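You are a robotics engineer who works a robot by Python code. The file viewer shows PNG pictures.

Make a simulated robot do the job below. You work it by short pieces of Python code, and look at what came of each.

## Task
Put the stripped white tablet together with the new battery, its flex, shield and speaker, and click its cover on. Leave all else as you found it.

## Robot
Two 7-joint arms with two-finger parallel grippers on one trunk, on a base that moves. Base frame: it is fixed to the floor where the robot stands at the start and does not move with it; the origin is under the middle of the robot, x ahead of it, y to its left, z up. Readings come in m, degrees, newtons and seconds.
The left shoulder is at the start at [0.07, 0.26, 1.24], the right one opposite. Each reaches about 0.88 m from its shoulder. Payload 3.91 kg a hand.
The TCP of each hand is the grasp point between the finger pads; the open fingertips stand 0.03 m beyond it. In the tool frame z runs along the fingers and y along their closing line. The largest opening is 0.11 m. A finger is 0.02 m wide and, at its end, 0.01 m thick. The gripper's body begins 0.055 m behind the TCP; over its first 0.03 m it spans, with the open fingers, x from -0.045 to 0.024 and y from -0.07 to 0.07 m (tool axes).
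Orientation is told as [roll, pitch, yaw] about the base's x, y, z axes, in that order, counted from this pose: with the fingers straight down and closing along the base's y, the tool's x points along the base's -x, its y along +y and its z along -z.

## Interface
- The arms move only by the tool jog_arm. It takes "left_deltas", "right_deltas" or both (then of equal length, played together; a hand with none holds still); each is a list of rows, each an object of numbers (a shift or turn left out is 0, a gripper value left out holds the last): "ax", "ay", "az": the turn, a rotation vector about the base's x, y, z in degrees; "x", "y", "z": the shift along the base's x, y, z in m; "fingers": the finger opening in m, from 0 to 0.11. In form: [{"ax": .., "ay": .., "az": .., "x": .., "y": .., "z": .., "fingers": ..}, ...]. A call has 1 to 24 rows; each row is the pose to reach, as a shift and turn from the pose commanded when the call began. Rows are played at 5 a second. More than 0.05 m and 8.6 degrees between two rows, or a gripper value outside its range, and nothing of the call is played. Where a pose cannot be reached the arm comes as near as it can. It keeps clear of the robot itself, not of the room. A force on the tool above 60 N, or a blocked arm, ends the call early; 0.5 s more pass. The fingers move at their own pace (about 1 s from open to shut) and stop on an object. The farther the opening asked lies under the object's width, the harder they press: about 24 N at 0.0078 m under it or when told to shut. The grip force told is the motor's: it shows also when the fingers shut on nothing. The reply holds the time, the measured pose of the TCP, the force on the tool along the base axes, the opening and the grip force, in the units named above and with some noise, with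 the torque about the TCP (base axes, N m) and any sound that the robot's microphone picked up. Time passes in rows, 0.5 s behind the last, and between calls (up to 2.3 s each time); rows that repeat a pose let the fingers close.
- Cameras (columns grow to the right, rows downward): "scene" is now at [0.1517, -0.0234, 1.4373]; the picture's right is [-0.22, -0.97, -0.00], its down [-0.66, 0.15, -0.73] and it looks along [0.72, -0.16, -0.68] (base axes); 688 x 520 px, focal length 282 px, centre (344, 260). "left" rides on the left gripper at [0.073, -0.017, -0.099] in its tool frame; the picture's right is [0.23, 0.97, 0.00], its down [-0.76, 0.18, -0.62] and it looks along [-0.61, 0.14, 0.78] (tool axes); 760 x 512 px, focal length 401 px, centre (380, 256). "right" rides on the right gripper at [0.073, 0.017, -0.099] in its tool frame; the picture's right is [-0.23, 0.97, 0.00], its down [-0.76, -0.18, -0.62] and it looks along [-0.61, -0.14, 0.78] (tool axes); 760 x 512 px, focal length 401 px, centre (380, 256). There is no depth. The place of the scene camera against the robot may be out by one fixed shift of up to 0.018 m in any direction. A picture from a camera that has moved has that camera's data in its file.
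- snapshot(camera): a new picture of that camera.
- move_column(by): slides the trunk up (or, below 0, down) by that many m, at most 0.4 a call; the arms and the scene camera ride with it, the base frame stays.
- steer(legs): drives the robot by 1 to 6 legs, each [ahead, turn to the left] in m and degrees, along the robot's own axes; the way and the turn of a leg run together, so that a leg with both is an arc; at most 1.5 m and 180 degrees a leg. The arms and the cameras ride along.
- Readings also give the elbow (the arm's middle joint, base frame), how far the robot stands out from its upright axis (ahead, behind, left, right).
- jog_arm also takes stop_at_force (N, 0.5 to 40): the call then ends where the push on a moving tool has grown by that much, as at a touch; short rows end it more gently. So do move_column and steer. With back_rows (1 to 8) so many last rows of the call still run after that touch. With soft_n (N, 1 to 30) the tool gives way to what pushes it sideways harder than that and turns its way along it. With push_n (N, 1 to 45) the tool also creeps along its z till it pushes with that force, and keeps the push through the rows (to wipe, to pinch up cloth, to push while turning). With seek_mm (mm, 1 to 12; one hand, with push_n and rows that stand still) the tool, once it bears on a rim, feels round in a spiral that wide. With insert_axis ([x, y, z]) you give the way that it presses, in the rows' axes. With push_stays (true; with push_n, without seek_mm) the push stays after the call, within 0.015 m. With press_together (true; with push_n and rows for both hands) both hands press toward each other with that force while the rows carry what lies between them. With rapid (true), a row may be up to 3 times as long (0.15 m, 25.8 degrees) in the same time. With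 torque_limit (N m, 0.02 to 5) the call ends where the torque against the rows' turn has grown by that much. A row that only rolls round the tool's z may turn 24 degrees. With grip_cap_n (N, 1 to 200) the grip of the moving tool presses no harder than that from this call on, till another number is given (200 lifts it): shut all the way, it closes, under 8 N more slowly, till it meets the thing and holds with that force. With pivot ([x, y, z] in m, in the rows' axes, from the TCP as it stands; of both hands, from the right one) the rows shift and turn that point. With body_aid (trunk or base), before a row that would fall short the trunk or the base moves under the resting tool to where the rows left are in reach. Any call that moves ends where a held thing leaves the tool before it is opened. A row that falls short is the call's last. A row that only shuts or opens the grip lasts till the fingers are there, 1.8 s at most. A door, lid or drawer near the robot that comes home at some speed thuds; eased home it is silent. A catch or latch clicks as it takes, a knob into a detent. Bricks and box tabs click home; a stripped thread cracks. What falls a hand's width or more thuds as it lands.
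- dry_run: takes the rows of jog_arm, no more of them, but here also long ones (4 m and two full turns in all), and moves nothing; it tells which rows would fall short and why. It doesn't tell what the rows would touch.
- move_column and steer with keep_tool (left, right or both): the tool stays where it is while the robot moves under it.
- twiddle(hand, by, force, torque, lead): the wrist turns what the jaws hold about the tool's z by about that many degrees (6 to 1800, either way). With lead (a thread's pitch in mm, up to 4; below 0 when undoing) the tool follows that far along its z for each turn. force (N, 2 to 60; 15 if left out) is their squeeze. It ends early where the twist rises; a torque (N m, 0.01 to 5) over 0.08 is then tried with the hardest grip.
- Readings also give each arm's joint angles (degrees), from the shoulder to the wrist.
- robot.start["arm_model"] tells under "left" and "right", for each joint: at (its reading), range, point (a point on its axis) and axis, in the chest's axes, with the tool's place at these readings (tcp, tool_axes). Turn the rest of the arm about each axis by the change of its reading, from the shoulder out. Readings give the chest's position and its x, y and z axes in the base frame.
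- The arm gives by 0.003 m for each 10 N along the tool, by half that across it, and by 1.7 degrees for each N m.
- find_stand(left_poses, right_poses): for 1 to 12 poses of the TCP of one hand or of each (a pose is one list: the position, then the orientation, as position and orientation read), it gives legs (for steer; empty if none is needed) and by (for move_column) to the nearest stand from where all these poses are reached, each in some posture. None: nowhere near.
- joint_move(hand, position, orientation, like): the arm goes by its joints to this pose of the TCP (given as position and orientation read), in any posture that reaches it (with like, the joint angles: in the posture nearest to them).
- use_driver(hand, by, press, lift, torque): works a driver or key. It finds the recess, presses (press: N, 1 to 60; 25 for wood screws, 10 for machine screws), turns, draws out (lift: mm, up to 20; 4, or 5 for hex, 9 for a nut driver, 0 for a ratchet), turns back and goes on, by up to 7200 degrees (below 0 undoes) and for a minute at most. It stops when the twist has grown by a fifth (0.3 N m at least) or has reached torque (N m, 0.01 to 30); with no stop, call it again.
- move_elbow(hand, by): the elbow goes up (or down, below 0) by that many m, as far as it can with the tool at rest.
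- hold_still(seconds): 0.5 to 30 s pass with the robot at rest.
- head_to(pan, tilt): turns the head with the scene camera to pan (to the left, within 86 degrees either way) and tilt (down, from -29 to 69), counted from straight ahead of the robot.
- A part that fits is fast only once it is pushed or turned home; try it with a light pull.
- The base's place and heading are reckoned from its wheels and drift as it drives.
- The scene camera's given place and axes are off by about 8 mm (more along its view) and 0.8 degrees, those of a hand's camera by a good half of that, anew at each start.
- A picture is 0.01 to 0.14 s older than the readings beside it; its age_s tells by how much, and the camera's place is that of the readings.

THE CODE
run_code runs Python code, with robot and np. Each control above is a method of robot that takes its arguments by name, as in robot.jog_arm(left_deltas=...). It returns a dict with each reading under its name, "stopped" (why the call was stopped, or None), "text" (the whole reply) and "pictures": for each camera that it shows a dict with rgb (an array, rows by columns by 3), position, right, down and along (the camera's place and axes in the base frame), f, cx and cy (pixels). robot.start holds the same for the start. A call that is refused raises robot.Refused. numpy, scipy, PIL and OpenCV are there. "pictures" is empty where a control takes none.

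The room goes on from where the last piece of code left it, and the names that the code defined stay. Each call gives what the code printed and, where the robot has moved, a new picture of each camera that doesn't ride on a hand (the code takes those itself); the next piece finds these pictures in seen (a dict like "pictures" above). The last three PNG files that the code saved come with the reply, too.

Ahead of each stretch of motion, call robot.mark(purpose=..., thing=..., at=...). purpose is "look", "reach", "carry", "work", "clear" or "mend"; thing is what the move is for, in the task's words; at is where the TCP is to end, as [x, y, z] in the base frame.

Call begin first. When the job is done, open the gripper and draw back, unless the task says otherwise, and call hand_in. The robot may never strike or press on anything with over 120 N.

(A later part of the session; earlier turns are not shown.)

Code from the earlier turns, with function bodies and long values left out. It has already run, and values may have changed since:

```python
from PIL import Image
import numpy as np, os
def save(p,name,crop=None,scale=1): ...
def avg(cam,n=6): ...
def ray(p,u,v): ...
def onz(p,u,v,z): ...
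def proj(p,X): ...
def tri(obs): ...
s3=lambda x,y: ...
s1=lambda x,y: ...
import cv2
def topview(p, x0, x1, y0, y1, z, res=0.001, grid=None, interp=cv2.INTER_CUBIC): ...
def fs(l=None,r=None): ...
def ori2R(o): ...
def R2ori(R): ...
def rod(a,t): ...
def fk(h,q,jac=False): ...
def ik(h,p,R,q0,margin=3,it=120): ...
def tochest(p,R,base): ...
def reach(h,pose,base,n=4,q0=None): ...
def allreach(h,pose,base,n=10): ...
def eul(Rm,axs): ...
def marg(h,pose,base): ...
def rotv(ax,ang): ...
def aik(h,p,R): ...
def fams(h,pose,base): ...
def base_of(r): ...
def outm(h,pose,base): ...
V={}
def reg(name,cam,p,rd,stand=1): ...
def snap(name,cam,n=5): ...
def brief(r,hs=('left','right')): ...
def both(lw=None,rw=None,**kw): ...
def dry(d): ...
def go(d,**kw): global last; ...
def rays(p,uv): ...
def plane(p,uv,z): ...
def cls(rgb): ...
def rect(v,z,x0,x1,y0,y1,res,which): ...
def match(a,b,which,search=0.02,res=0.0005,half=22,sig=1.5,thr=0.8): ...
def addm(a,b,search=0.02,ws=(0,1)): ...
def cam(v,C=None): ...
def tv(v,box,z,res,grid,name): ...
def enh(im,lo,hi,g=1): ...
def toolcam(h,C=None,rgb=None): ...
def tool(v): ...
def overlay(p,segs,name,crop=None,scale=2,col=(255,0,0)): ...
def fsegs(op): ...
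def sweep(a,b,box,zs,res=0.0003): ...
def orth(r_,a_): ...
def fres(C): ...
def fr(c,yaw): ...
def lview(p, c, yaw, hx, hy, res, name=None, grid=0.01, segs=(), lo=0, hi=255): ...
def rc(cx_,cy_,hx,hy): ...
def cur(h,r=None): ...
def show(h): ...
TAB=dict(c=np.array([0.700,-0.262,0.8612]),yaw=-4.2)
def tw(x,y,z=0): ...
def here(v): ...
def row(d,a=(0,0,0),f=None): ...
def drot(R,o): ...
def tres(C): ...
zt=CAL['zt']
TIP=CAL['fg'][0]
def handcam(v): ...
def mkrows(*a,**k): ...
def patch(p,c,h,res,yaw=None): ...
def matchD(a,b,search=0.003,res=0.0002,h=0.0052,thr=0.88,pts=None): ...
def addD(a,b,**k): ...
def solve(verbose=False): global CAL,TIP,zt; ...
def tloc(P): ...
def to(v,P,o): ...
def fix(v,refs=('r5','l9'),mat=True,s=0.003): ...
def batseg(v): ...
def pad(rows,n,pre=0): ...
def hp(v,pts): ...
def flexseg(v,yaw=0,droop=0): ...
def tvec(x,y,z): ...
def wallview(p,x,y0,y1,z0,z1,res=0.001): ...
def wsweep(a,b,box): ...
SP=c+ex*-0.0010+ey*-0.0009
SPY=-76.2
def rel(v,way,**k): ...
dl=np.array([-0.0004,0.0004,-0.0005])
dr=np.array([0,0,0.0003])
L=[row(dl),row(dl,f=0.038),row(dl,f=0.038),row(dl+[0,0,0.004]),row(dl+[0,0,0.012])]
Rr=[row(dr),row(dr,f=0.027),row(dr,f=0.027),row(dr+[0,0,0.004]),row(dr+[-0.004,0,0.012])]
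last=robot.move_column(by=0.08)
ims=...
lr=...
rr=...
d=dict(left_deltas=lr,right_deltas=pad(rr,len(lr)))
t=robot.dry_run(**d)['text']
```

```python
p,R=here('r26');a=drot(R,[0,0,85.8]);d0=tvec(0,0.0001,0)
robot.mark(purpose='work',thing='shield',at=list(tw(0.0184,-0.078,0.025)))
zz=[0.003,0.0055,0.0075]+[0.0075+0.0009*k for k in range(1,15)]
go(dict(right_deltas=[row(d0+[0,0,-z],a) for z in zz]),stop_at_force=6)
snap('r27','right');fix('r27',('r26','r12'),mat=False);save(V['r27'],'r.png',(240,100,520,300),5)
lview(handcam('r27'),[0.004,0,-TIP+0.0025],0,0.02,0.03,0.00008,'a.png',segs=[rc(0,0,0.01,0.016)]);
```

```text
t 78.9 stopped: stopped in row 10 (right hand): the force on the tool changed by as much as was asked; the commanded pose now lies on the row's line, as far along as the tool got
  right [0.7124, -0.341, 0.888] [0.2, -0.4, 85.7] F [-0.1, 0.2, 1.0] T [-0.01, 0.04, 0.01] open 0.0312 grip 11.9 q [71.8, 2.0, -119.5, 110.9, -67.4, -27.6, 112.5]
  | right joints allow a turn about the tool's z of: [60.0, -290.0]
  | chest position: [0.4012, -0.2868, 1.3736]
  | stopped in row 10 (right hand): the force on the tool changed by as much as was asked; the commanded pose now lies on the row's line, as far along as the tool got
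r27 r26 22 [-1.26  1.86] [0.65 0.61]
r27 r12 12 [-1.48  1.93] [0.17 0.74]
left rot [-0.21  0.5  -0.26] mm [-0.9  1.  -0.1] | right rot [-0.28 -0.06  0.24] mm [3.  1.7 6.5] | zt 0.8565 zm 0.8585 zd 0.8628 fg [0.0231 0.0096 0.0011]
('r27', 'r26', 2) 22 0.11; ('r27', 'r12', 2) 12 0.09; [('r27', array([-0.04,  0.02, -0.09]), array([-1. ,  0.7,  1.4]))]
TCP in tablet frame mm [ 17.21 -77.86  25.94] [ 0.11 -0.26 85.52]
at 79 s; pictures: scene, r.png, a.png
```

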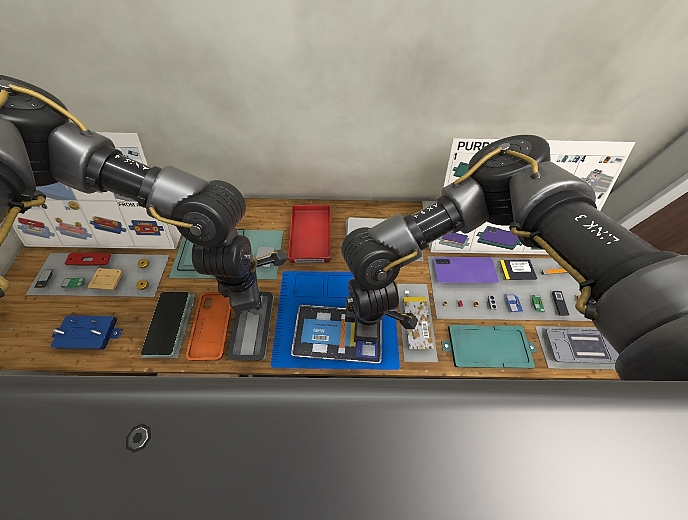

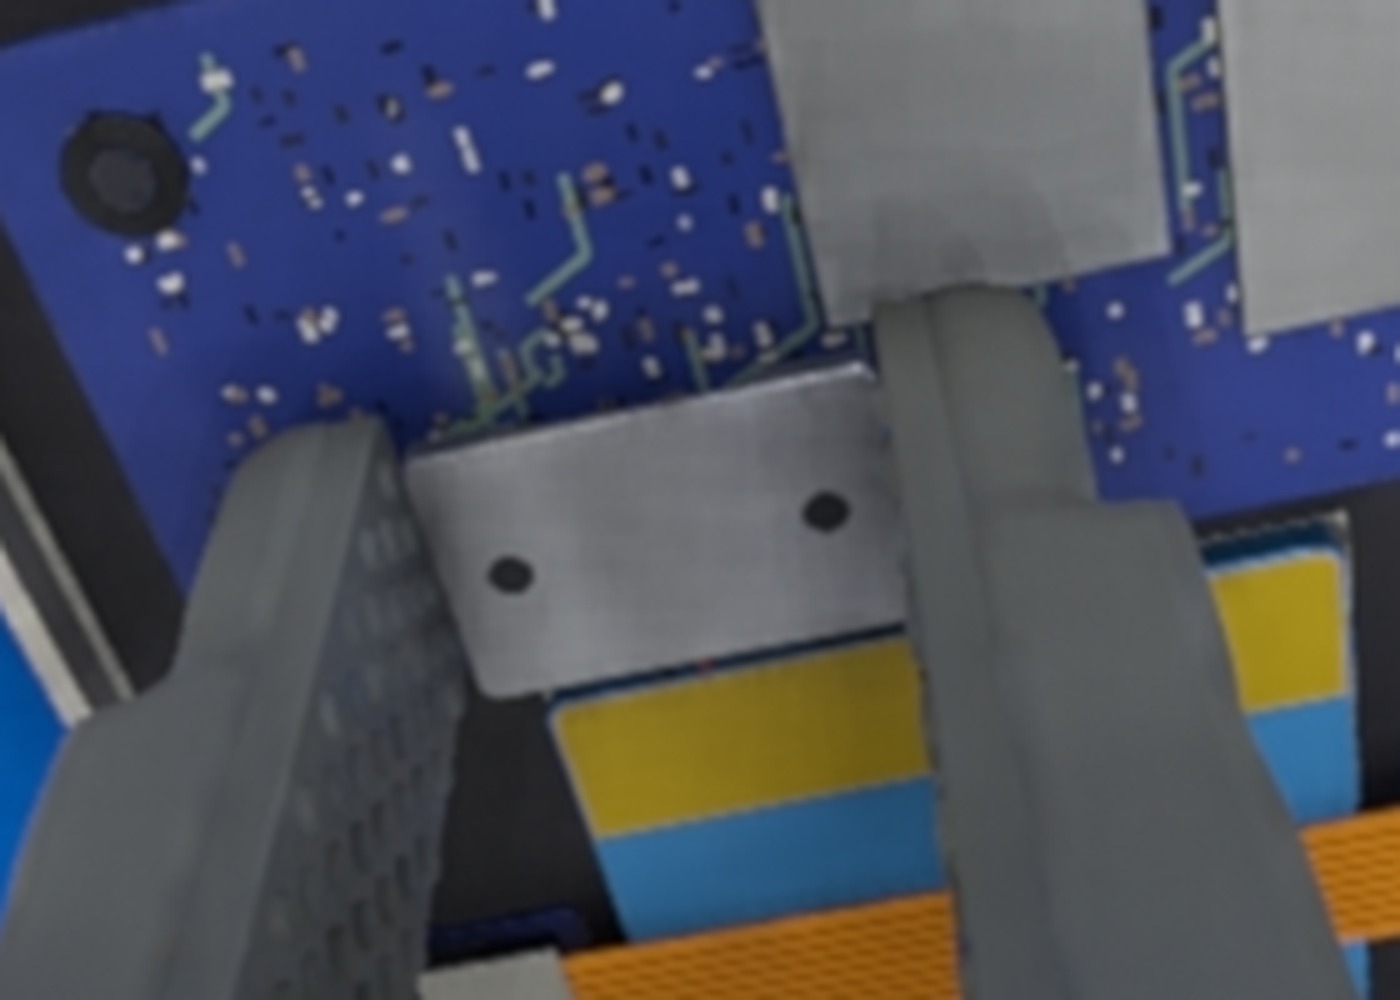

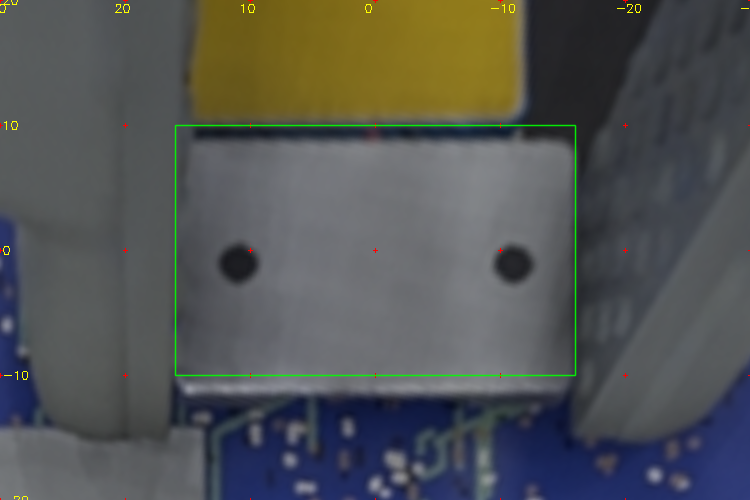

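```python
d0=tvec(0.0012,-0.0002,0);a=[0,0,0.2]
zz=[-0.0006,-0.0006]+[0.0009*k for k in range(1,12)]
go(dict(right_deltas=[row(d0+[0,0,-z],a) for z in zz]),stop_at_force=13)
snap('r28','right');fix('r28',('r27','r12'),mat=False);save(V['r28'],'r.png',(240,100,520,300),5)
lview(handcam('r28'),[0.004,0,-TIP+0.0025],0,0.02,0.03,0.00008,'a.png',segs=[rc(0,0,0.01,0.016)]);
```

```text
t 81.4 stopped: stopped in row 10 (right hand): the force on the tool changed by as much as was asked; the commanded pose now lies on the row's line, as far along as the tool got
  right [0.7154, -0.3414, 0.8878] [0.5, -0.2, 86.3] F [0.0, 0.1, 0.6] T [0.01, 0.0, 0.0] open 0.0312 grip 11.4 q [71.9, 2.1, -119.2, 110.2, -67.3, -26.7, 111.0]
  | right joints allow a turn about the tool's z of: [60.0, -290.0]
  | chest position: [0.4012, -0.2868, 1.3735]
  | stopped in row 10 (right hand): the force on the tool changed by as much as was asked; the commanded pose now lies on the row's line, as far along as the tool got
r28 r27 29 [-0.22  0.11] [0.9  0.53]
r28 r12 12 [-0.22  0.27] [0.24 0.65]
left rot [-0.21  0.5  -0.26] mm [-0.9  1.  -0.1] | right rot [-0.28 -0.07  0.25] mm [3.  1.7 6.4] | zt 0.8565 zm 0.8585 zd 0.8628 fg [0.0231 0.0096 0.0011]
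('r28', 'r27', 2) 29 0.1; ('r28', 'r12', 2) 12 0.07; [('r28', array([ 0.02,  0.01, -0.13]), array([-0.3, -0.3,  0.3]))]
TCP in tablet frame mm [ 20.14 -77.24  25.31] [ 0.55 -0.27 86.1 ]
at 81 s; pictures: scene, r.png, a.png
```

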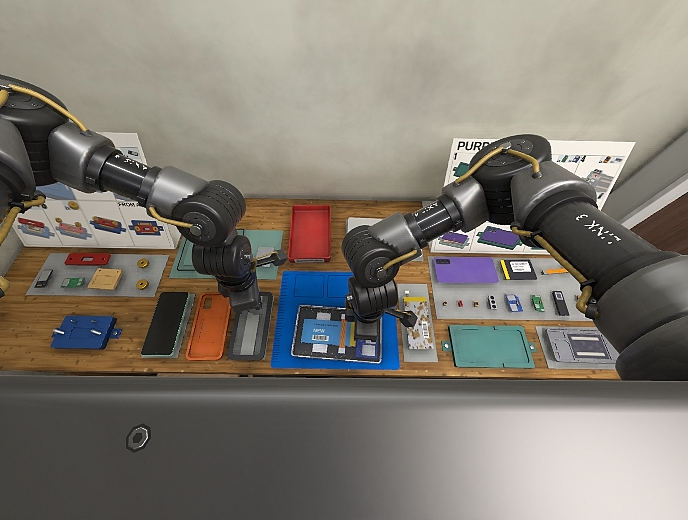

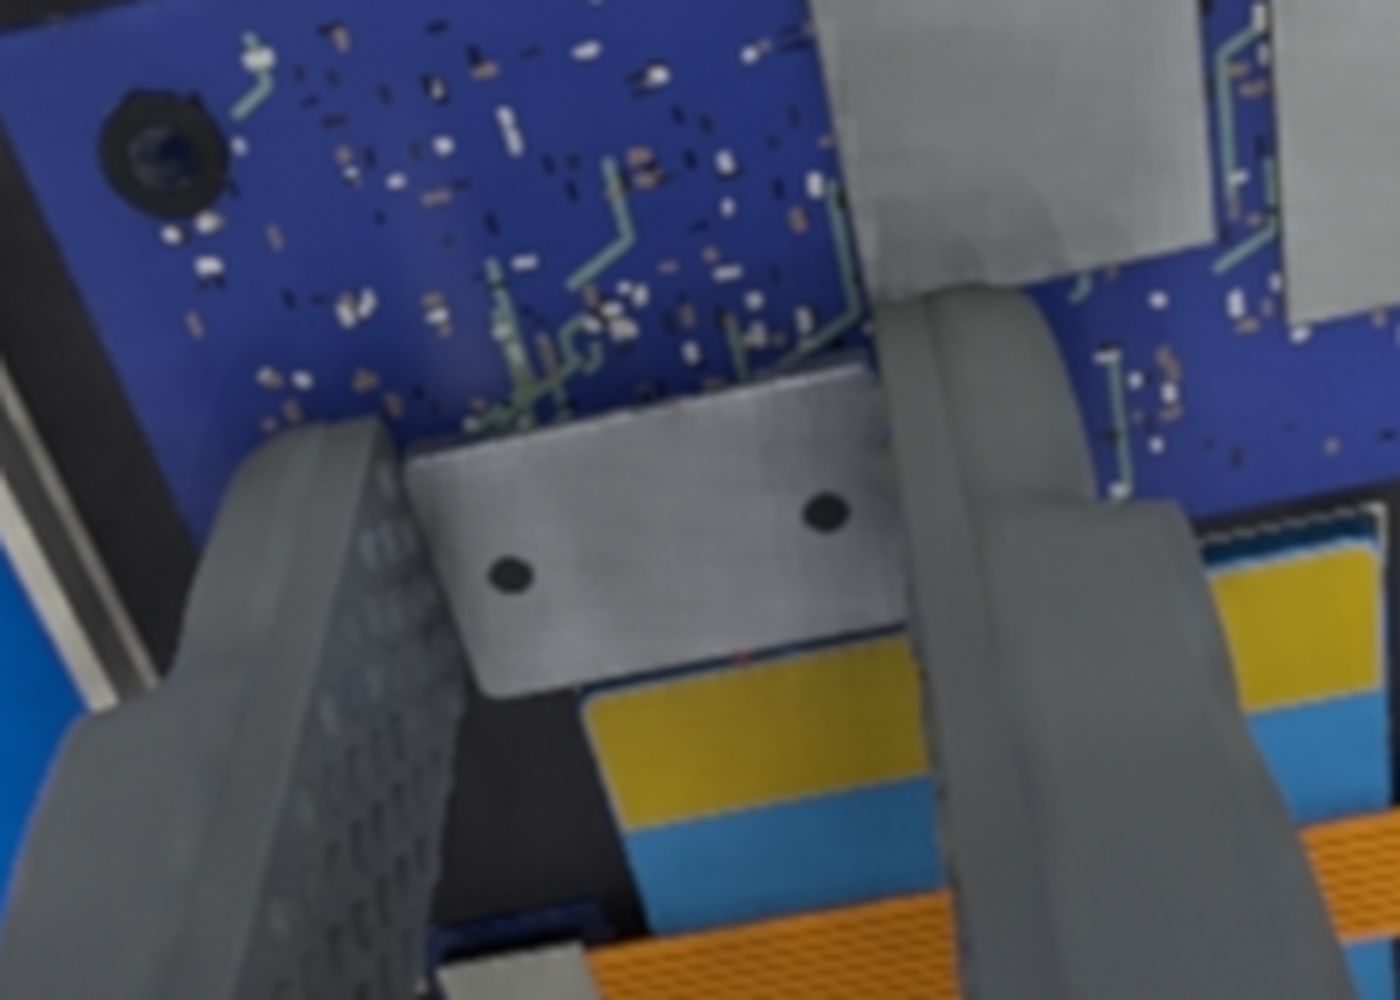

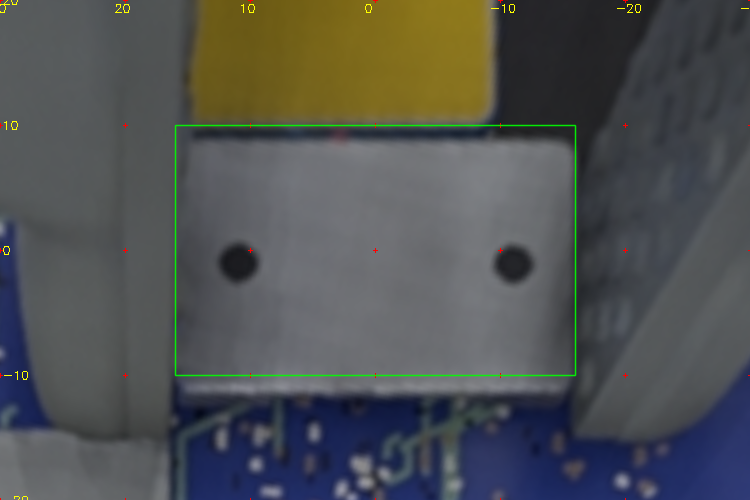

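```python
def lsweep(a,b,x,y,hx,hy,zs_=np.arange(-0.001,0.006,0.0001)):
    o=[]
    for z in zs_:
        I=[np.log(lview(cam(v),tw(x*1e-3,y*1e-3,z),TAB['yaw'],hx*1e-3,hy*1e-3,0.00015,grid=None).astype(np.float32).mean(2)+15) for v in(a,b)]
        I=[cv2.GaussianBlur(i,(0,0),2)-cv2.GaussianBlur(i,(0,0),10) for i in I]
        o.append(np.corrcoef(I[0].ravel(),I[1].ravel())[0,1])
    return round(zs_[int(np.argmax(o))]*1e3,1),round(max(o),2)
for nm,b in [('pcb',(15,-98,8,8)),('pcb2',(-15,-75,8,6)),('can corner',(2,-109,3,3)),('can2',(-48,-108,3,3)),('can2b',(-24,-78,2.5,2.5)),('batt corner',(-28,-58,4,5)),('bits',(-53,-52,4,6))]:
    print(nm,lsweep('l20','r12',*b),lsweep('l20','r9',*b),lsweep('l20','r28',*b))
print('plug',lsweep('l20','r20',18.5,-75,7,6),lsweep('l20','r16',18.5,-75,7,6))
ims=[lview(cam(v),tw(0.0179,-0.08,z),TAB['yaw'],0.03,0.025,0.0001,grid=0.005) for v,z in(('l20',0.001),('r12',0.001),('r28',0.0047))]
Image.fromarray(np.hstack(ims)).save('a.png')
print(last['text'])
```

```text
pcb (np.float64(0.3), np.float64(0.89)) (np.float64(0.4), np.float64(0.73)) (np.float64(0.2), np.float64(0.89))
pcb2 (np.float64(0.4), np.float64(0.82)) (np.float64(0.5), np.float64(0.68)) (np.float64(0.4), np.float64(0.8))
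can corner (np.float64(1.6), np.float64(0.86)) (np.float64(1.4), np.float64(0.57)) (np.float64(1.3), np.float64(0.78))
can2 (np.float64(1.7), np.float64(0.85)) (np.float64(5.9), np.float64(-0.06)) (np.float64(1.5), np.float64(0.92))
can2b (np.float64(2.0), np.float64(0.58)) (np.float64(2.3), np.float64(0.84)) (np.float64(2.0), np.float64(0.72))
batt corner (np.float64(2.0), np.float64(0.75)) (np.float64(-0.5), np.float64(0.8)) (np.float64(2.1), np.float64(0.91))
bits (np.float64(-0.4), np.float64(0.73)) (np.float64(-0.3), np.float64(0.34)) (np.float64(-0.5), np.float64(0.76))
plug (np.float64(2.4), np.float64(0.56)) (np.float64(2.4), np.float64(0.77))
time_s: 81.4
left_position: [0.7555, -0.0906, 0.9435]
left_orientation: [0.0, -0.1, 104.9]
left_force: [-0.6, 0.5, 0.3]
left_ft_torque: [0.0, -0.01, 0.01]
left_opening: 0.0431
left_grasp_force: 14.3
left_joint angles: [83.2, 25.0, -122.5, 123.8, -62.9, -24.2, -70.4]
left_elbow: [0.8201, 0.1108, 1.3153]
right_position: [0.7154, -0.3414, 0.8878]
right_orientation: [0.5, -0.2, 86.3]
right_force: [0.0, 0.1, 0.6]
right_ft_torque: [0.01, 0.0, 0.0]
right_opening: 0.0312
right_grasp_force: 11.4
right_joint angles: [71.9, 2.1, -119.2, 110.2, -67.3, -26.7, 111.0]
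right_elbow: [0.83, -0.5336, 1.2404]
right joints allow a turn about the tool's z of: [60.0, -290.0]
trunk travel left (down, up): [-0.883, 0.057]
robot x, y, heading: [0.4013, -0.2917, 0.3]
stands out: [0.503, 0.284, 0.472, 0.331]
chest position: [0.4012, -0.2868, 1.3735]
chest axes: [[1.0, 0.0018, -0.0002], [-0.0018, 1.0, -0.0001], [0.0002, 0.0001, 1.0]]
head pan, tilt: [0.0, 62.0]
stopped in row 10 (right hand): the force on the tool changed by as much as was asked; the commanded pose now lies on the row's line, as far along as the tool got
at 81 s; pictures: a.png
```

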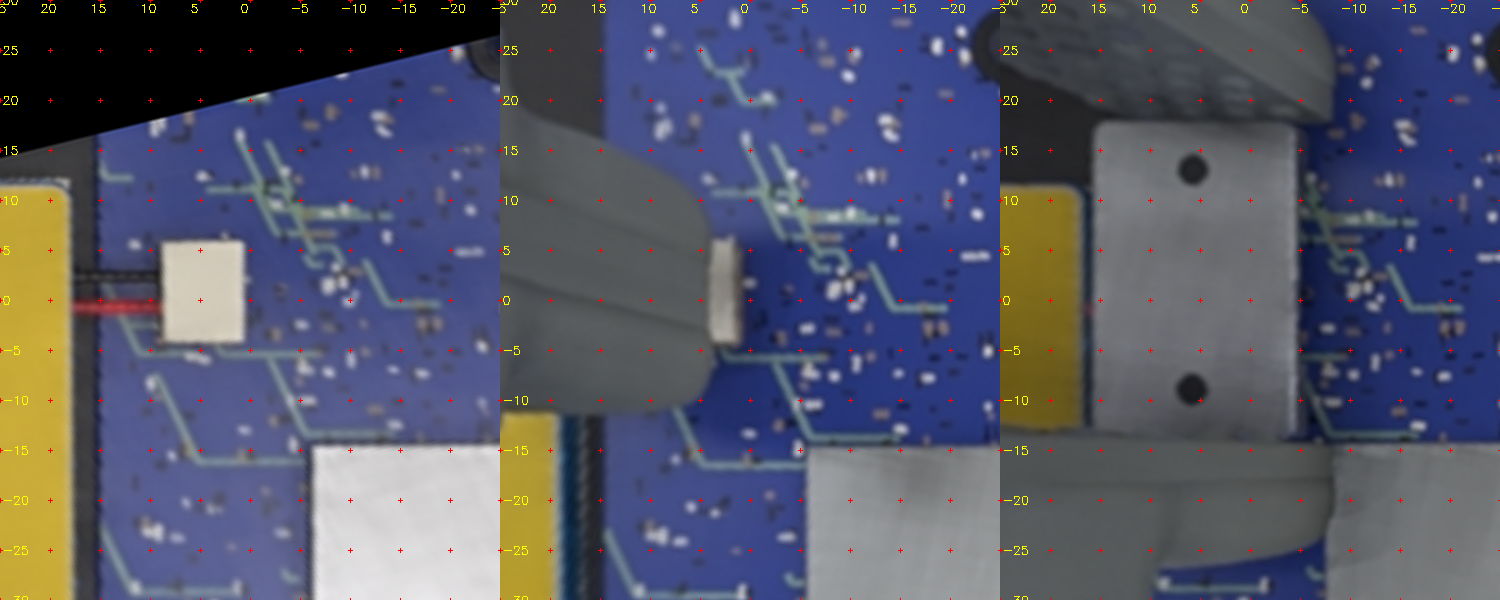

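```python
robot.mark(purpose='mend',thing='shield',at=list(tw(0.0184,-0.078,0.0255)))
d0=tvec(-0.0017,-0.0006,0);a=[-0.2,0,-0.3]
go(dict(right_deltas=[row(d0*0.3+[0,0,0.0007],a),row(d0+[0,0,0.0007],a),row(d0+[0,0,0.0002],a)]))
snap('r29','right');fix('r29',('r28','r12'),mat=False)
```

```text
t 82.4 stopped: None
  right [0.713, -0.3427, 0.8872] [0.0, -0.3, 85.8] F [0.0, -0.2, 0.3] T [-0.02, -0.01, -0.03] open 0.0312 grip 12.2 q [71.7, 2.2, -119.4, 111.1, -67.7, -27.7, 112.4]
  | right joints allow a turn about the tool's z of: [60.0, -290.0]
  | chest position: [0.4012, -0.2868, 1.3737]
r29 r28 23 [-1.43  1.27] [0.6  0.24]
r29 r12 12 [-1.61  1.55] [0.19 0.71]
left rot [-0.21  0.51 -0.26] mm [-0.9  1.  -0.1] | right rot [-0.28 -0.07  0.25] mm [3.  1.7 6.5] | zt 0.8565 zm 0.8585 zd 0.8628 fg [0.0232 0.0096 0.0011]
('r29', 'r28', 2) 23 0.07; ('r29', 'r12', 2) 12 0.08; [('r29', array([ 0.02,  0.06, -0.13]), array([-1.4,  1.1,  0.2]))]
TCP in tablet frame mm [ 17.49 -79.77  25.66] [ 0.08 -0.27 85.63]
at 82 s; pictures: scene
```

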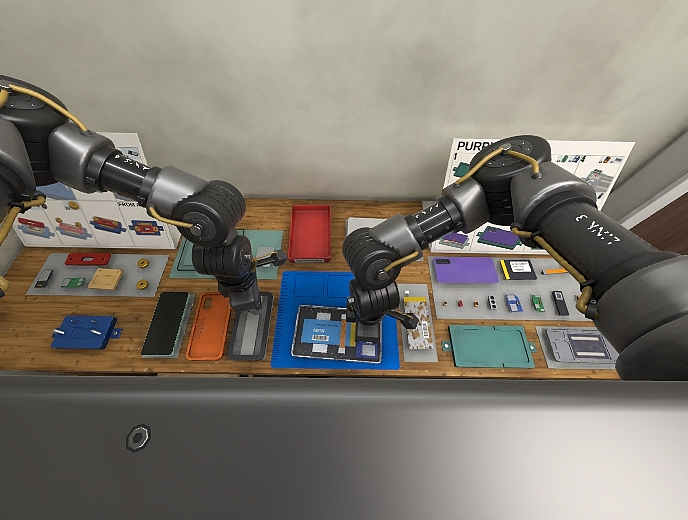

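```python
d0=tvec(0.0008,0.0016,0)
go(dict(right_deltas=[row(d0*0.6),row(d0),row(d0)]))
snap('r30','right');fix('r30',('r29','r12'),mat=False)
lview(cam('r30'),tw(0.0184,-0.0752,0.005),TAB['yaw'],0.03,0.025,0.00008,'a.png',grid=0.005,segs=[rc(0,0,0.016,0.01)]);
```

```text
t 83.1 stopped: None
  right [0.7132, -0.3414, 0.8892] [0.0, -0.3, 85.8] F [0.2, 0.0, 1.3] T [-0.01, -0.06, 0.01] open 0.0312 grip 11.5 q [71.7, 1.9, -119.3, 110.8, -67.8, -27.6, 112.4]
  | right joints allow a turn about the tool's z of: [60.0, -290.0]
  | chest position: [0.4011, -0.2868, 1.3736]
r30 r29 30 [-1.6   1.12] [0.2  0.84]
r30 r12 12 [-1.61  1.17] [0.19 0.7 ]
left rot [-0.21  0.51 -0.27] mm [-0.9  0.9 -0. ] | right rot [-0.28 -0.07  0.25] mm [3.1 1.6 6.5] | zt 0.8564 zm 0.8584 zd 0.8627 fg [0.0232 0.0096 0.0011]
('r30', 'r29', 2) 30 0.16; ('r30', 'r12', 2) 12 0.08; [('r30', array([ 0.08, -0.07, -0.09]), array([-1.7,  0.8,  0.1]))]
TCP in tablet frame mm [ 17.72 -77.94  25.6 ] [ 0.08 -0.3  85.59]
at 83 s; pictures: scene, a.png
```

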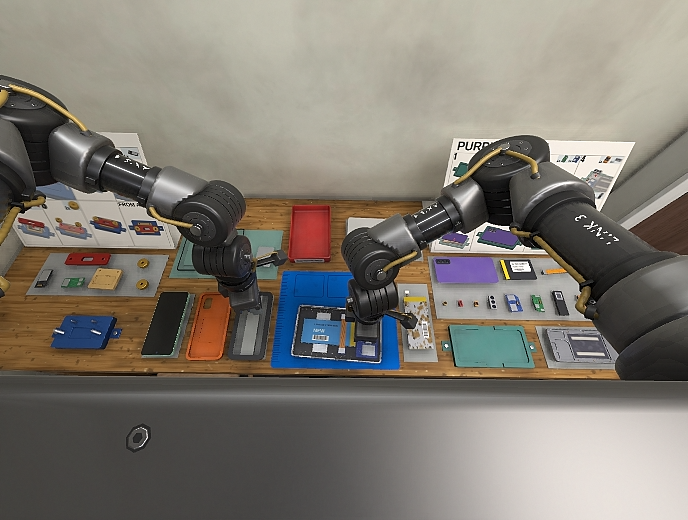

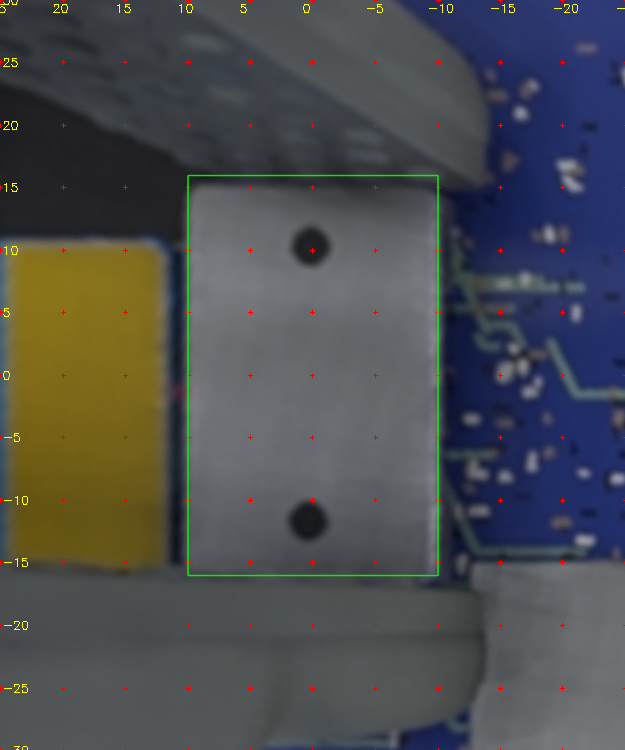

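```python
d0=tvec(0.0004,0,0)
go(dict(right_deltas=[row(d0),row(d0,f=0.038),row(d0,f=0.038),row(d0+[0,0,0.004]),row(d0+tvec(0,0.0015,0.007))]))
snap('r31','right');fix('r31',('r30','r12'),mat=False)
lview(cam('r31'),tw(0.0184,-0.0752,0.0037),TAB['yaw'],0.03,0.025,0.00008,'a.png',grid=0.005,segs=[rc(0,0,0.016,0.01)]);
```

```text
t 84.9 stopped: None
  right [0.7136, -0.3404, 0.8936] [0.0, -0.2, 85.8] F [0.5, -0.1, -0.8] T [-0.02, 0.0, 0.0] open 0.0385 grip 0.1 q [72.3, 1.8, -118.9, 111.3, -68.3, -27.1, 113.1]
  | right joints allow a turn about the tool's z of: [60.0, -290.0]
  | chest position: [0.401, -0.2867, 1.3736]
r31 r30 24 [-0.4   1.08] [0.47 0.33]
r31 r12 12 [-0.45  1.21] [0.27 0.62]
left rot [-0.22  0.51 -0.27] mm [-0.9  0.9 -0. ] | right rot [-0.29 -0.07  0.25] mm [3.1 1.6 6.6] | zt 0.8564 zm 0.8584 zd 0.8627 fg [0.0232 0.0096 0.0011]
('r31', 'r30', 2) 24 0.11; ('r31', 'r12', 2) 12 0.1; [('r31', array([ 0.02,  0.04, -0.11]), array([-0.4,  0.8,  0.2]))]
TCP in tablet frame mm [ 18.65 -76.32  30.9 ] [ 0.   -0.22 85.6 ]
at 85 s; pictures: scene, a.png
```

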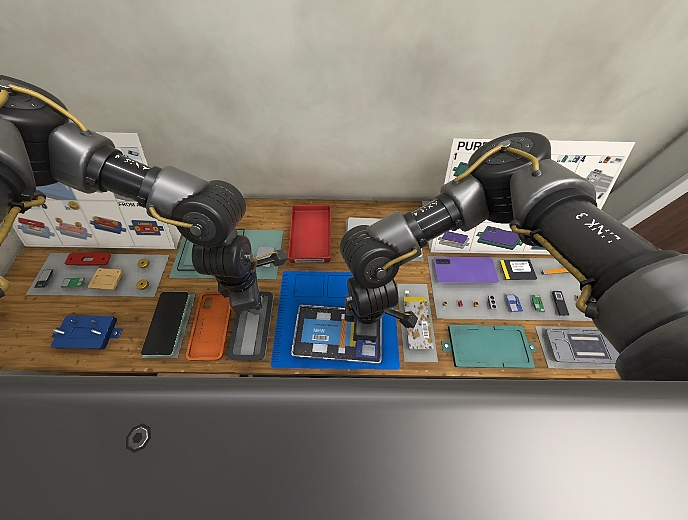

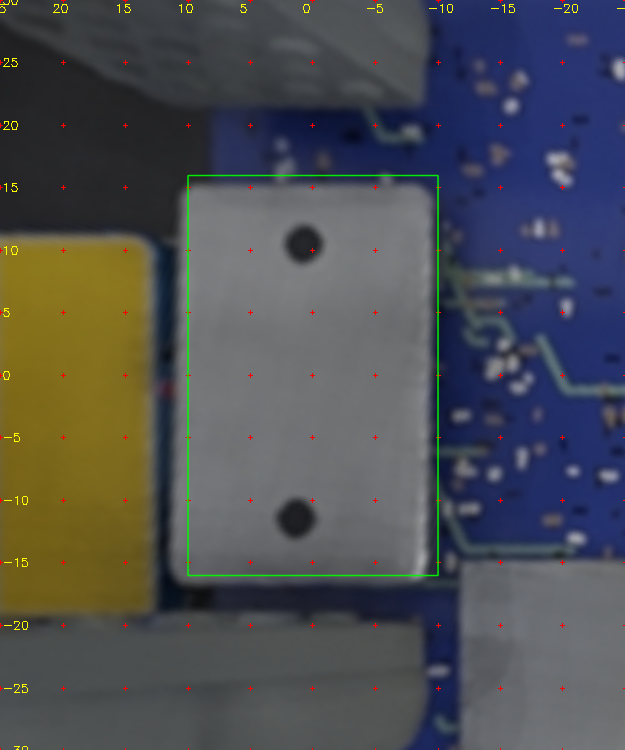

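```python
robot.mark(purpose='work',thing='shield',at=list(tw(0.0184,-0.075,0.027)))
d0=tvec(-0.0003,0.0012,0)
rows=[row([0,0,0],f=0.0),row(d0+[0,0,-0.001])]+[row(d0+[0,0,-0.001-0.0009*k]) for k in range(1,11)]
go(dict(right_deltas=rows),stop_at_force=9)
snap('r32','right');fix('r32',('r31','r12'),mat=False)
lview(cam('r32'),tw(0.0184,-0.0752,0.0037),TAB['yaw'],0.03,0.025,0.00008,'a.png',grid=0.005,segs=[rc(0,0,0.016,0.01)]);
```

```text
t 87.7 stopped: stopped in row 10 (right hand): the force on the tool changed by as much as was asked; the commanded pose now lies on the row's line, as far along as the tool got
  right [0.7142, -0.339, 0.8924] [0.0, -0.2, 85.8] F [0.6, 1.1, 1.1] T [0.01, 0.02, -0.02] open 0.0 grip 17.8 q [71.9, 1.5, -118.9, 110.6, -68.3, -27.2, 112.8]
  | right joints allow a turn about the tool's z of: [60.0, -290.0]
  | chest position: [0.401, -0.2868, 1.3736]
  | stopped in row 10 (right hand): the force on the tool changed by as much as was asked; the commanded pose now lies on the row's line, as far along as the tool got
r32 r31 15 [-1.48 -0.34] [0.09 0.1 ]
r32 r12 15 [-1.57 -0.3 ] [0.19 0.46]
left rot [-0.22  0.51 -0.27] mm [-0.9  0.9 -0.1] | right rot [-0.29 -0.08  0.25] mm [3.1 1.6 6.5] | zt 0.8565 zm 0.8584 zd 0.8628 fg [0.0232 0.0096 0.0011]
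('r32', 'r31', 2) 15 0.06; ('r32', 'r12', 2) 15 0.07; [('r32', array([-0.01,  0.04, -0.1 ]), array([-1.6, -0.3,  0. ]))]
TCP in tablet frame mm [ 18.27 -74.44  28.16] [ 0.05 -0.17 85.64]
at 88 s; pictures: scene, a.png
```

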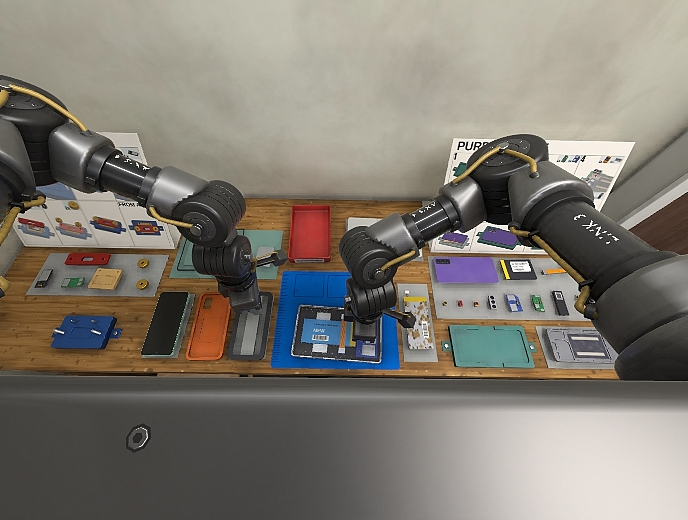

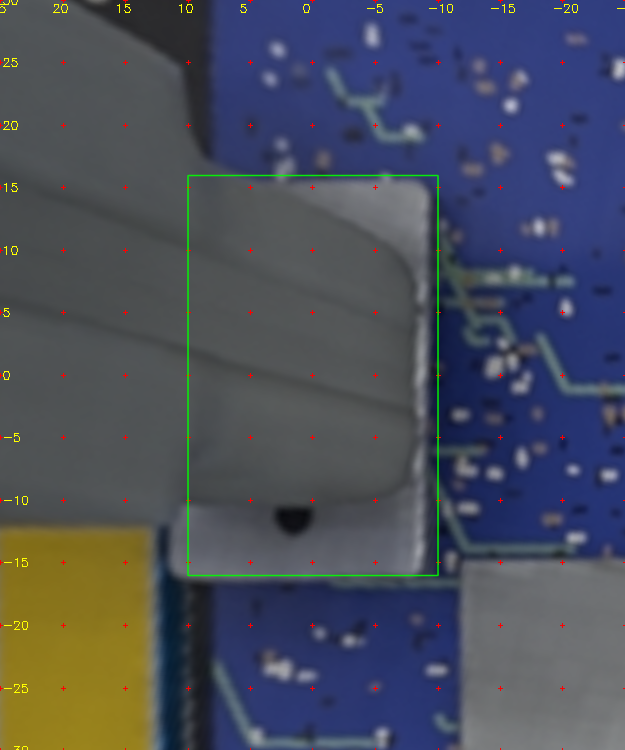

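```python
def blob(p,P,r=0.003):
    res=0.00005;im=lview(p,P,0,r,r,res,grid=None).astype(float).mean(2)
    n=im.shape[0];yy,xx=np.mgrid[:im.shape[0],:im.shape[1]]
    for it in range(3):
        if it==0: w=np.clip(np.percentile(im,50)*0.7-im,0,None);cy_,cx_=(w*yy).sum()/w.sum(),(w*xx).sum()/w.sum()
        rr=np.hypot(yy-cy_,xx-cx_)*res;ring=(rr>0.0021)&(rr<0.0027)
        A=np.c_[np.ones(ring.sum()),yy[ring],xx[ring]];co=np.linalg.lstsq(A,im[ring],rcond=None)[0];bg=co[0]+co[1]*yy+co[2]*xx
        w=np.clip(1-im/bg,0,None)*(rr<0.0021);cy_,cx_=(w*yy).sum()/w.sum(),(w*xx).sum()/w.sum()
    return np.array(P)+[r-cy_*res,r-cx_*res,0]
for v in('r21','r22','r23','r24','l3'):
    a,b=[blob(cam(v),[1.0822,-0.4517+s*0.011,zt+0.0033]) for s in(1,-1)];print(v,(a+b)/2,np.linalg.norm(a-b)*1e3)
for v in('r25','r26','r27','r28','r30'):
    a,b=[blob(handcam(v),[0.003,s*0.011,-TIP+0.0025]) for s in(1,-1)];print(v,(a+b)/2*1e3,np.linalg.norm(a-b)*1e3)
for v,c in(('r31',(0.0179,-0.0742)),):
    a,b=[blob(cam(v),tw(c[0]+s*0.011,c[1],0.0037)) for s in(1,-1)];print(v,tloc((a+b)/2)*1e3,np.linalg.norm(a-b)*1e3)
# rim: same strip from opposite sides
ims=[lview(cam(v),tw(0.06,-0.118,0.005),TAB['yaw'],0.012,0.012,0.00006,grid=0.002) for v in('r12','l16','r9','r4')]
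Image.fromarray(np.hstack(ims)).save('a.png')
```

```text
r21 [ 1.0822 -0.4518  0.8598] 21.96649155118229
r22 [ 1.0821 -0.4518  0.8598] 21.95682535269927
r23 [ 1.0822 -0.4517  0.8598] 21.924437870606738
r24 [ 1.0822 -0.4517  0.8598] 21.97227451499618
l3 [ 1.0821 -0.4519  0.8598] 21.913947070036613
r25 [  3.0616  -0.0204 -20.6858] 22.029147209336596
r26 [  2.9305  -0.0008 -20.6858] 21.99226848900461
r27 [  2.9307  -0.0036 -20.6858] 22.002366721761952
r28 [  2.9672  -0.0019 -20.6858] 21.994696083755276
r30 [  2.9654  -0.0083 -20.6858] 21.99544736605635
r31 [ 17.9322 -74.1596   3.7   ] 21.959591157508015
at 88 s; pictures: a.png
```

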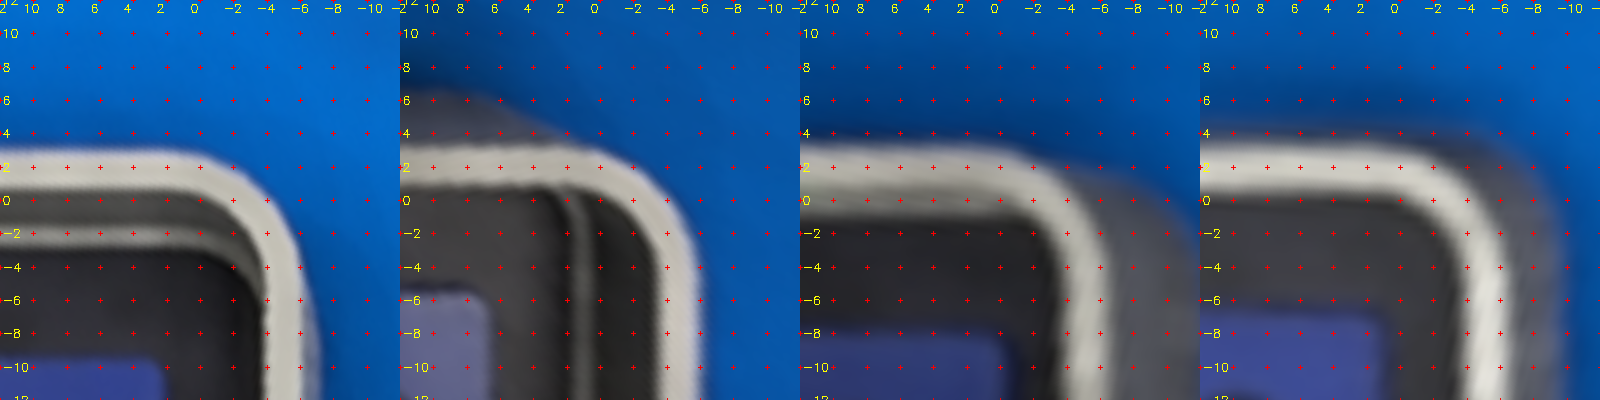

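```python
d0=tvec(0.0002,-0.0006,0)
go(dict(right_deltas=[row(d0)]*6),push_n=18)
snap('r33','right');fix('r33',('r32','r12'),mat=False)
lview(cam('r33'),tw(0.0184,-0.0752,0.0037),TAB['yaw'],0.03,0.025,0.00008,'a.png',grid=0.005,segs=[rc(0,0,0.016,0.01)]);
```

```text
t 89.0 stopped: None
  right [0.7141, -0.3383, 0.8919] [0.0, -0.3, 85.8] F [0.2, -0.4, 17.0] T [-0.08, 0.06, -0.01] open 0.0 grip 17.3 q [71.7, 1.7, -118.8, 110.4, -68.1, -27.2, 112.4]
  | left_mean force: [0.11, -0.47, -0.05]
  | right_mean force: [0.28, -0.09, 16.98]
  | right joints allow a turn about the tool's z of: [60.0, -290.0]
  | chest position: [0.3992, -0.2866, 1.3724]
r33 r32 19 [-1.01  1.68] [0.43 0.44]
r33 r12 13 [-1.16  1.97] [0.16 0.75]
left rot [-0.22  0.51 -0.27] mm [-0.9  0.9 -0.1] | right rot [-0.29 -0.08  0.26] mm [3.1 1.6 6.5] | zt 0.8564 zm 0.8584 zd 0.8627 fg [0.0232 0.0096 0.0011]
('r33', 'r32', 2) 19 0.05; ('r33', 'r12', 2) 13 0.07; [('r33', array([ 0.04,  0.02, -0.07]), array([-0.5,  0.4,  1.4]))]
TCP in tablet frame mm [ 18.39 -74.36  27.34] [ 0.02 -0.23 85.65]
at 89 s; pictures: scene, a.png
```

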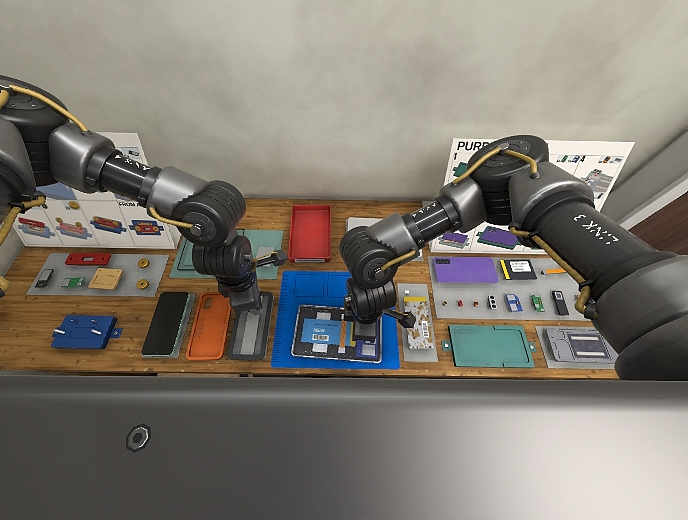

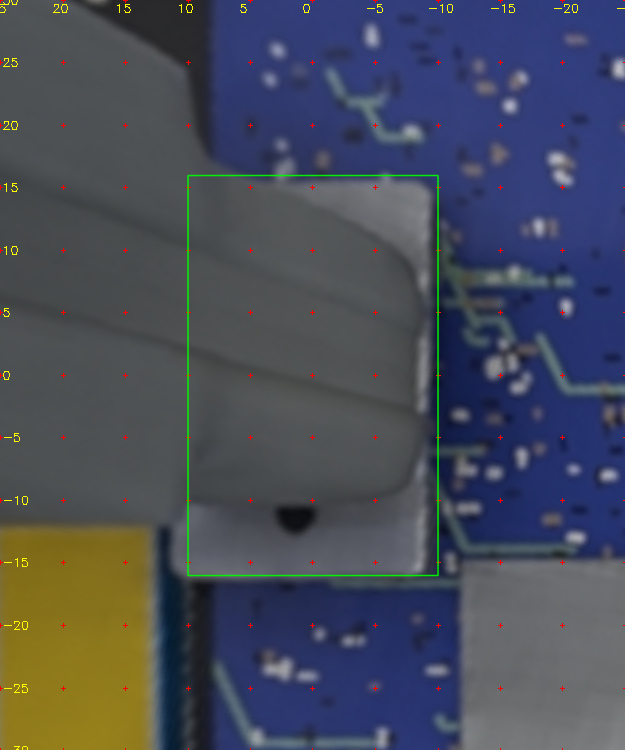

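```python
robot.mark(purpose='mend',thing='shield',at=list(tw(0.0186,-0.0755,0.027)))
d0=tvec(0.0007,-0.002,0)
go(dict(right_deltas=[row(d0*k/6,[0,0,1.8*k/6]) for k in range(1,7)]+[row(d0,[0,0,1.8])]),push_n=7)
snap('r34','right');fix('r34',('r33','r12'),mat=False)
lview(cam('r34'),tw(0.0184,-0.0752,0.0037),TAB['yaw'],0.03,0.025,0.00008,'a.png',grid=0.005,segs=[rc(0,0,0.016,0.01)]);
print(np.median([x[4] for x in match('r34','r12',1,0.005)],0))
```

```text
t 90.8 stopped: None
  right [0.7147, -0.3392, 0.8905] [0.3, -0.3, 87.5] F [0.4, 1.8, 6.8] T [0.05, 0.03, 0.0] open 0.0 grip 17.8 q [71.9, 2.0, -118.8, 110.5, -67.9, -26.9, 110.4]
  | right joints allow a turn about the tool's z of: [60.0, -290.0]
  | chest position: [0.4, -0.2851, 1.3721]
r34 r33 18 [-2.3   0.91] [1.04 0.47]
r34 r12 11 [-2.81  0.83] [0.15 0.49]
left rot [-0.22  0.51 -0.28] mm [-1.   0.9 -0. ] | right rot [-0.3  -0.08  0.26] mm [3.1 1.6 6.5] | zt 0.8564 zm 0.8583 zd 0.8627 fg [0.0232 0.0096 0.0011]
('r34', 'r33', 2) 18 0.15; ('r34', 'r12', 2) 11 0.07; [('r34', array([ 0.07,  0.09, -0.04]), array([-2.1,  0. ,  1. ]))]
TCP in tablet frame mm [ 18.99 -75.52  27.53] [ 0.28 -0.31 87.23]
[0.0008 0.     0.    ]
at 91 s; pictures: scene, a.png
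```

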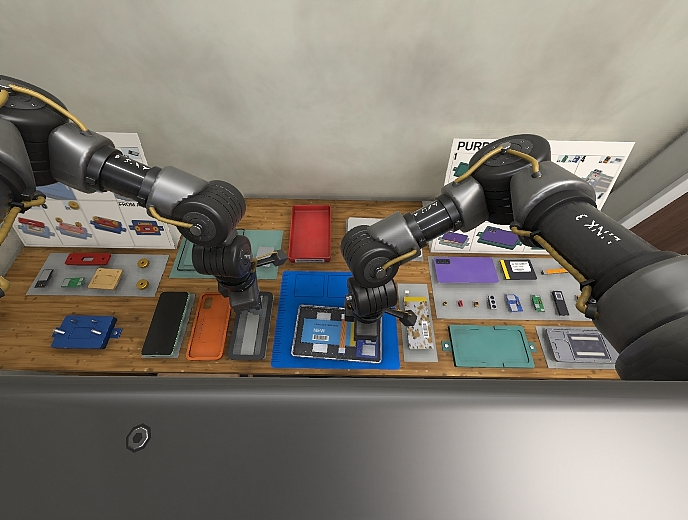

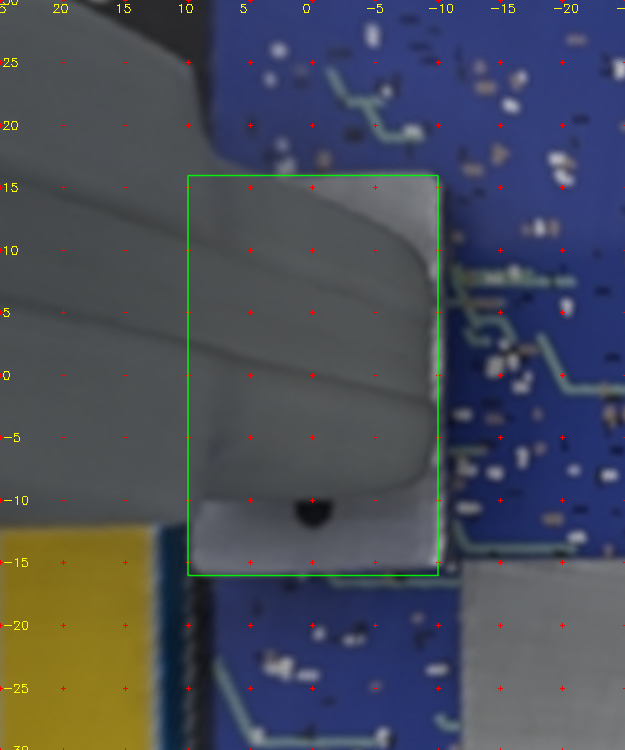

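```python
go(dict(right_deltas=[row(tvec(0,0.0004,0))]*5),push_n=22)
snap('r35','right');fix('r35',('r34','r12'),mat=True)
lview(cam('r35'),tw(0.0184,-0.0752,0.0037),TAB['yaw'],0.03,0.025,0.00008,'a.png',grid=0.005,segs=[rc(0,0,0.016,0.01)]);
ims=[Image.fromarray(enh(V[v]['rgb'],20,200)).crop((310,160,430,245)).resize((840,595),Image.LANCZOS) for v in('r25','r31')]
Image.fromarray(np.hstack([np.array(i) for i in ims])).save('b.png')
```

```text
t 92.0 stopped: None
  right [0.7148, -0.3392, 0.8901] [0.2, -0.1, 87.5] F [0.0, -0.6, 21.7] T [-0.07, 0.05, 0.03] open 0.0 grip 17.5 q [71.8, 1.9, -118.8, 110.2, -68.0, -26.8, 110.3]
  | left_mean force: [-0.04, 0.06, 0.18]
  | right_mean force: [0.35, -0.42, 21.16]
  | right joints allow a turn about the tool's z of: [60.0, -290.0]
  | chest position: [0.3992, -0.2866, 1.3731]
r35 r34 25 [-1.14  0.32] [0.32 0.56]
r35 r12 14 [-1.24  0.42] [0.34 0.85]
left rot [-0.22  0.51 -0.28] mm [-0.9  0.9  0. ] | right rot [-0.29 -0.1   0.25] mm [3.2 1.6 6.5] | zt 0.8563 zm 0.8583 zd 0.8626 fg [0.0233 0.0096 0.0011]
('r35', 'r34', 2) 25 0.07; ('r35', 'r34', 1) 7 0.09; ('r35', 'r12', 2) 14 0.09; ('r35', 'r12', 1) 7 0.6; [('r35', array([-0.  , -0.09, -0.13]), array([-1.2, -0.5,  1.1]))]
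TCP in tablet frame mm [ 19.24 -75.72  27.46] [ 0.13 -0.11 87.32]
at 92 s; pictures: scene, a.png, b.png
```

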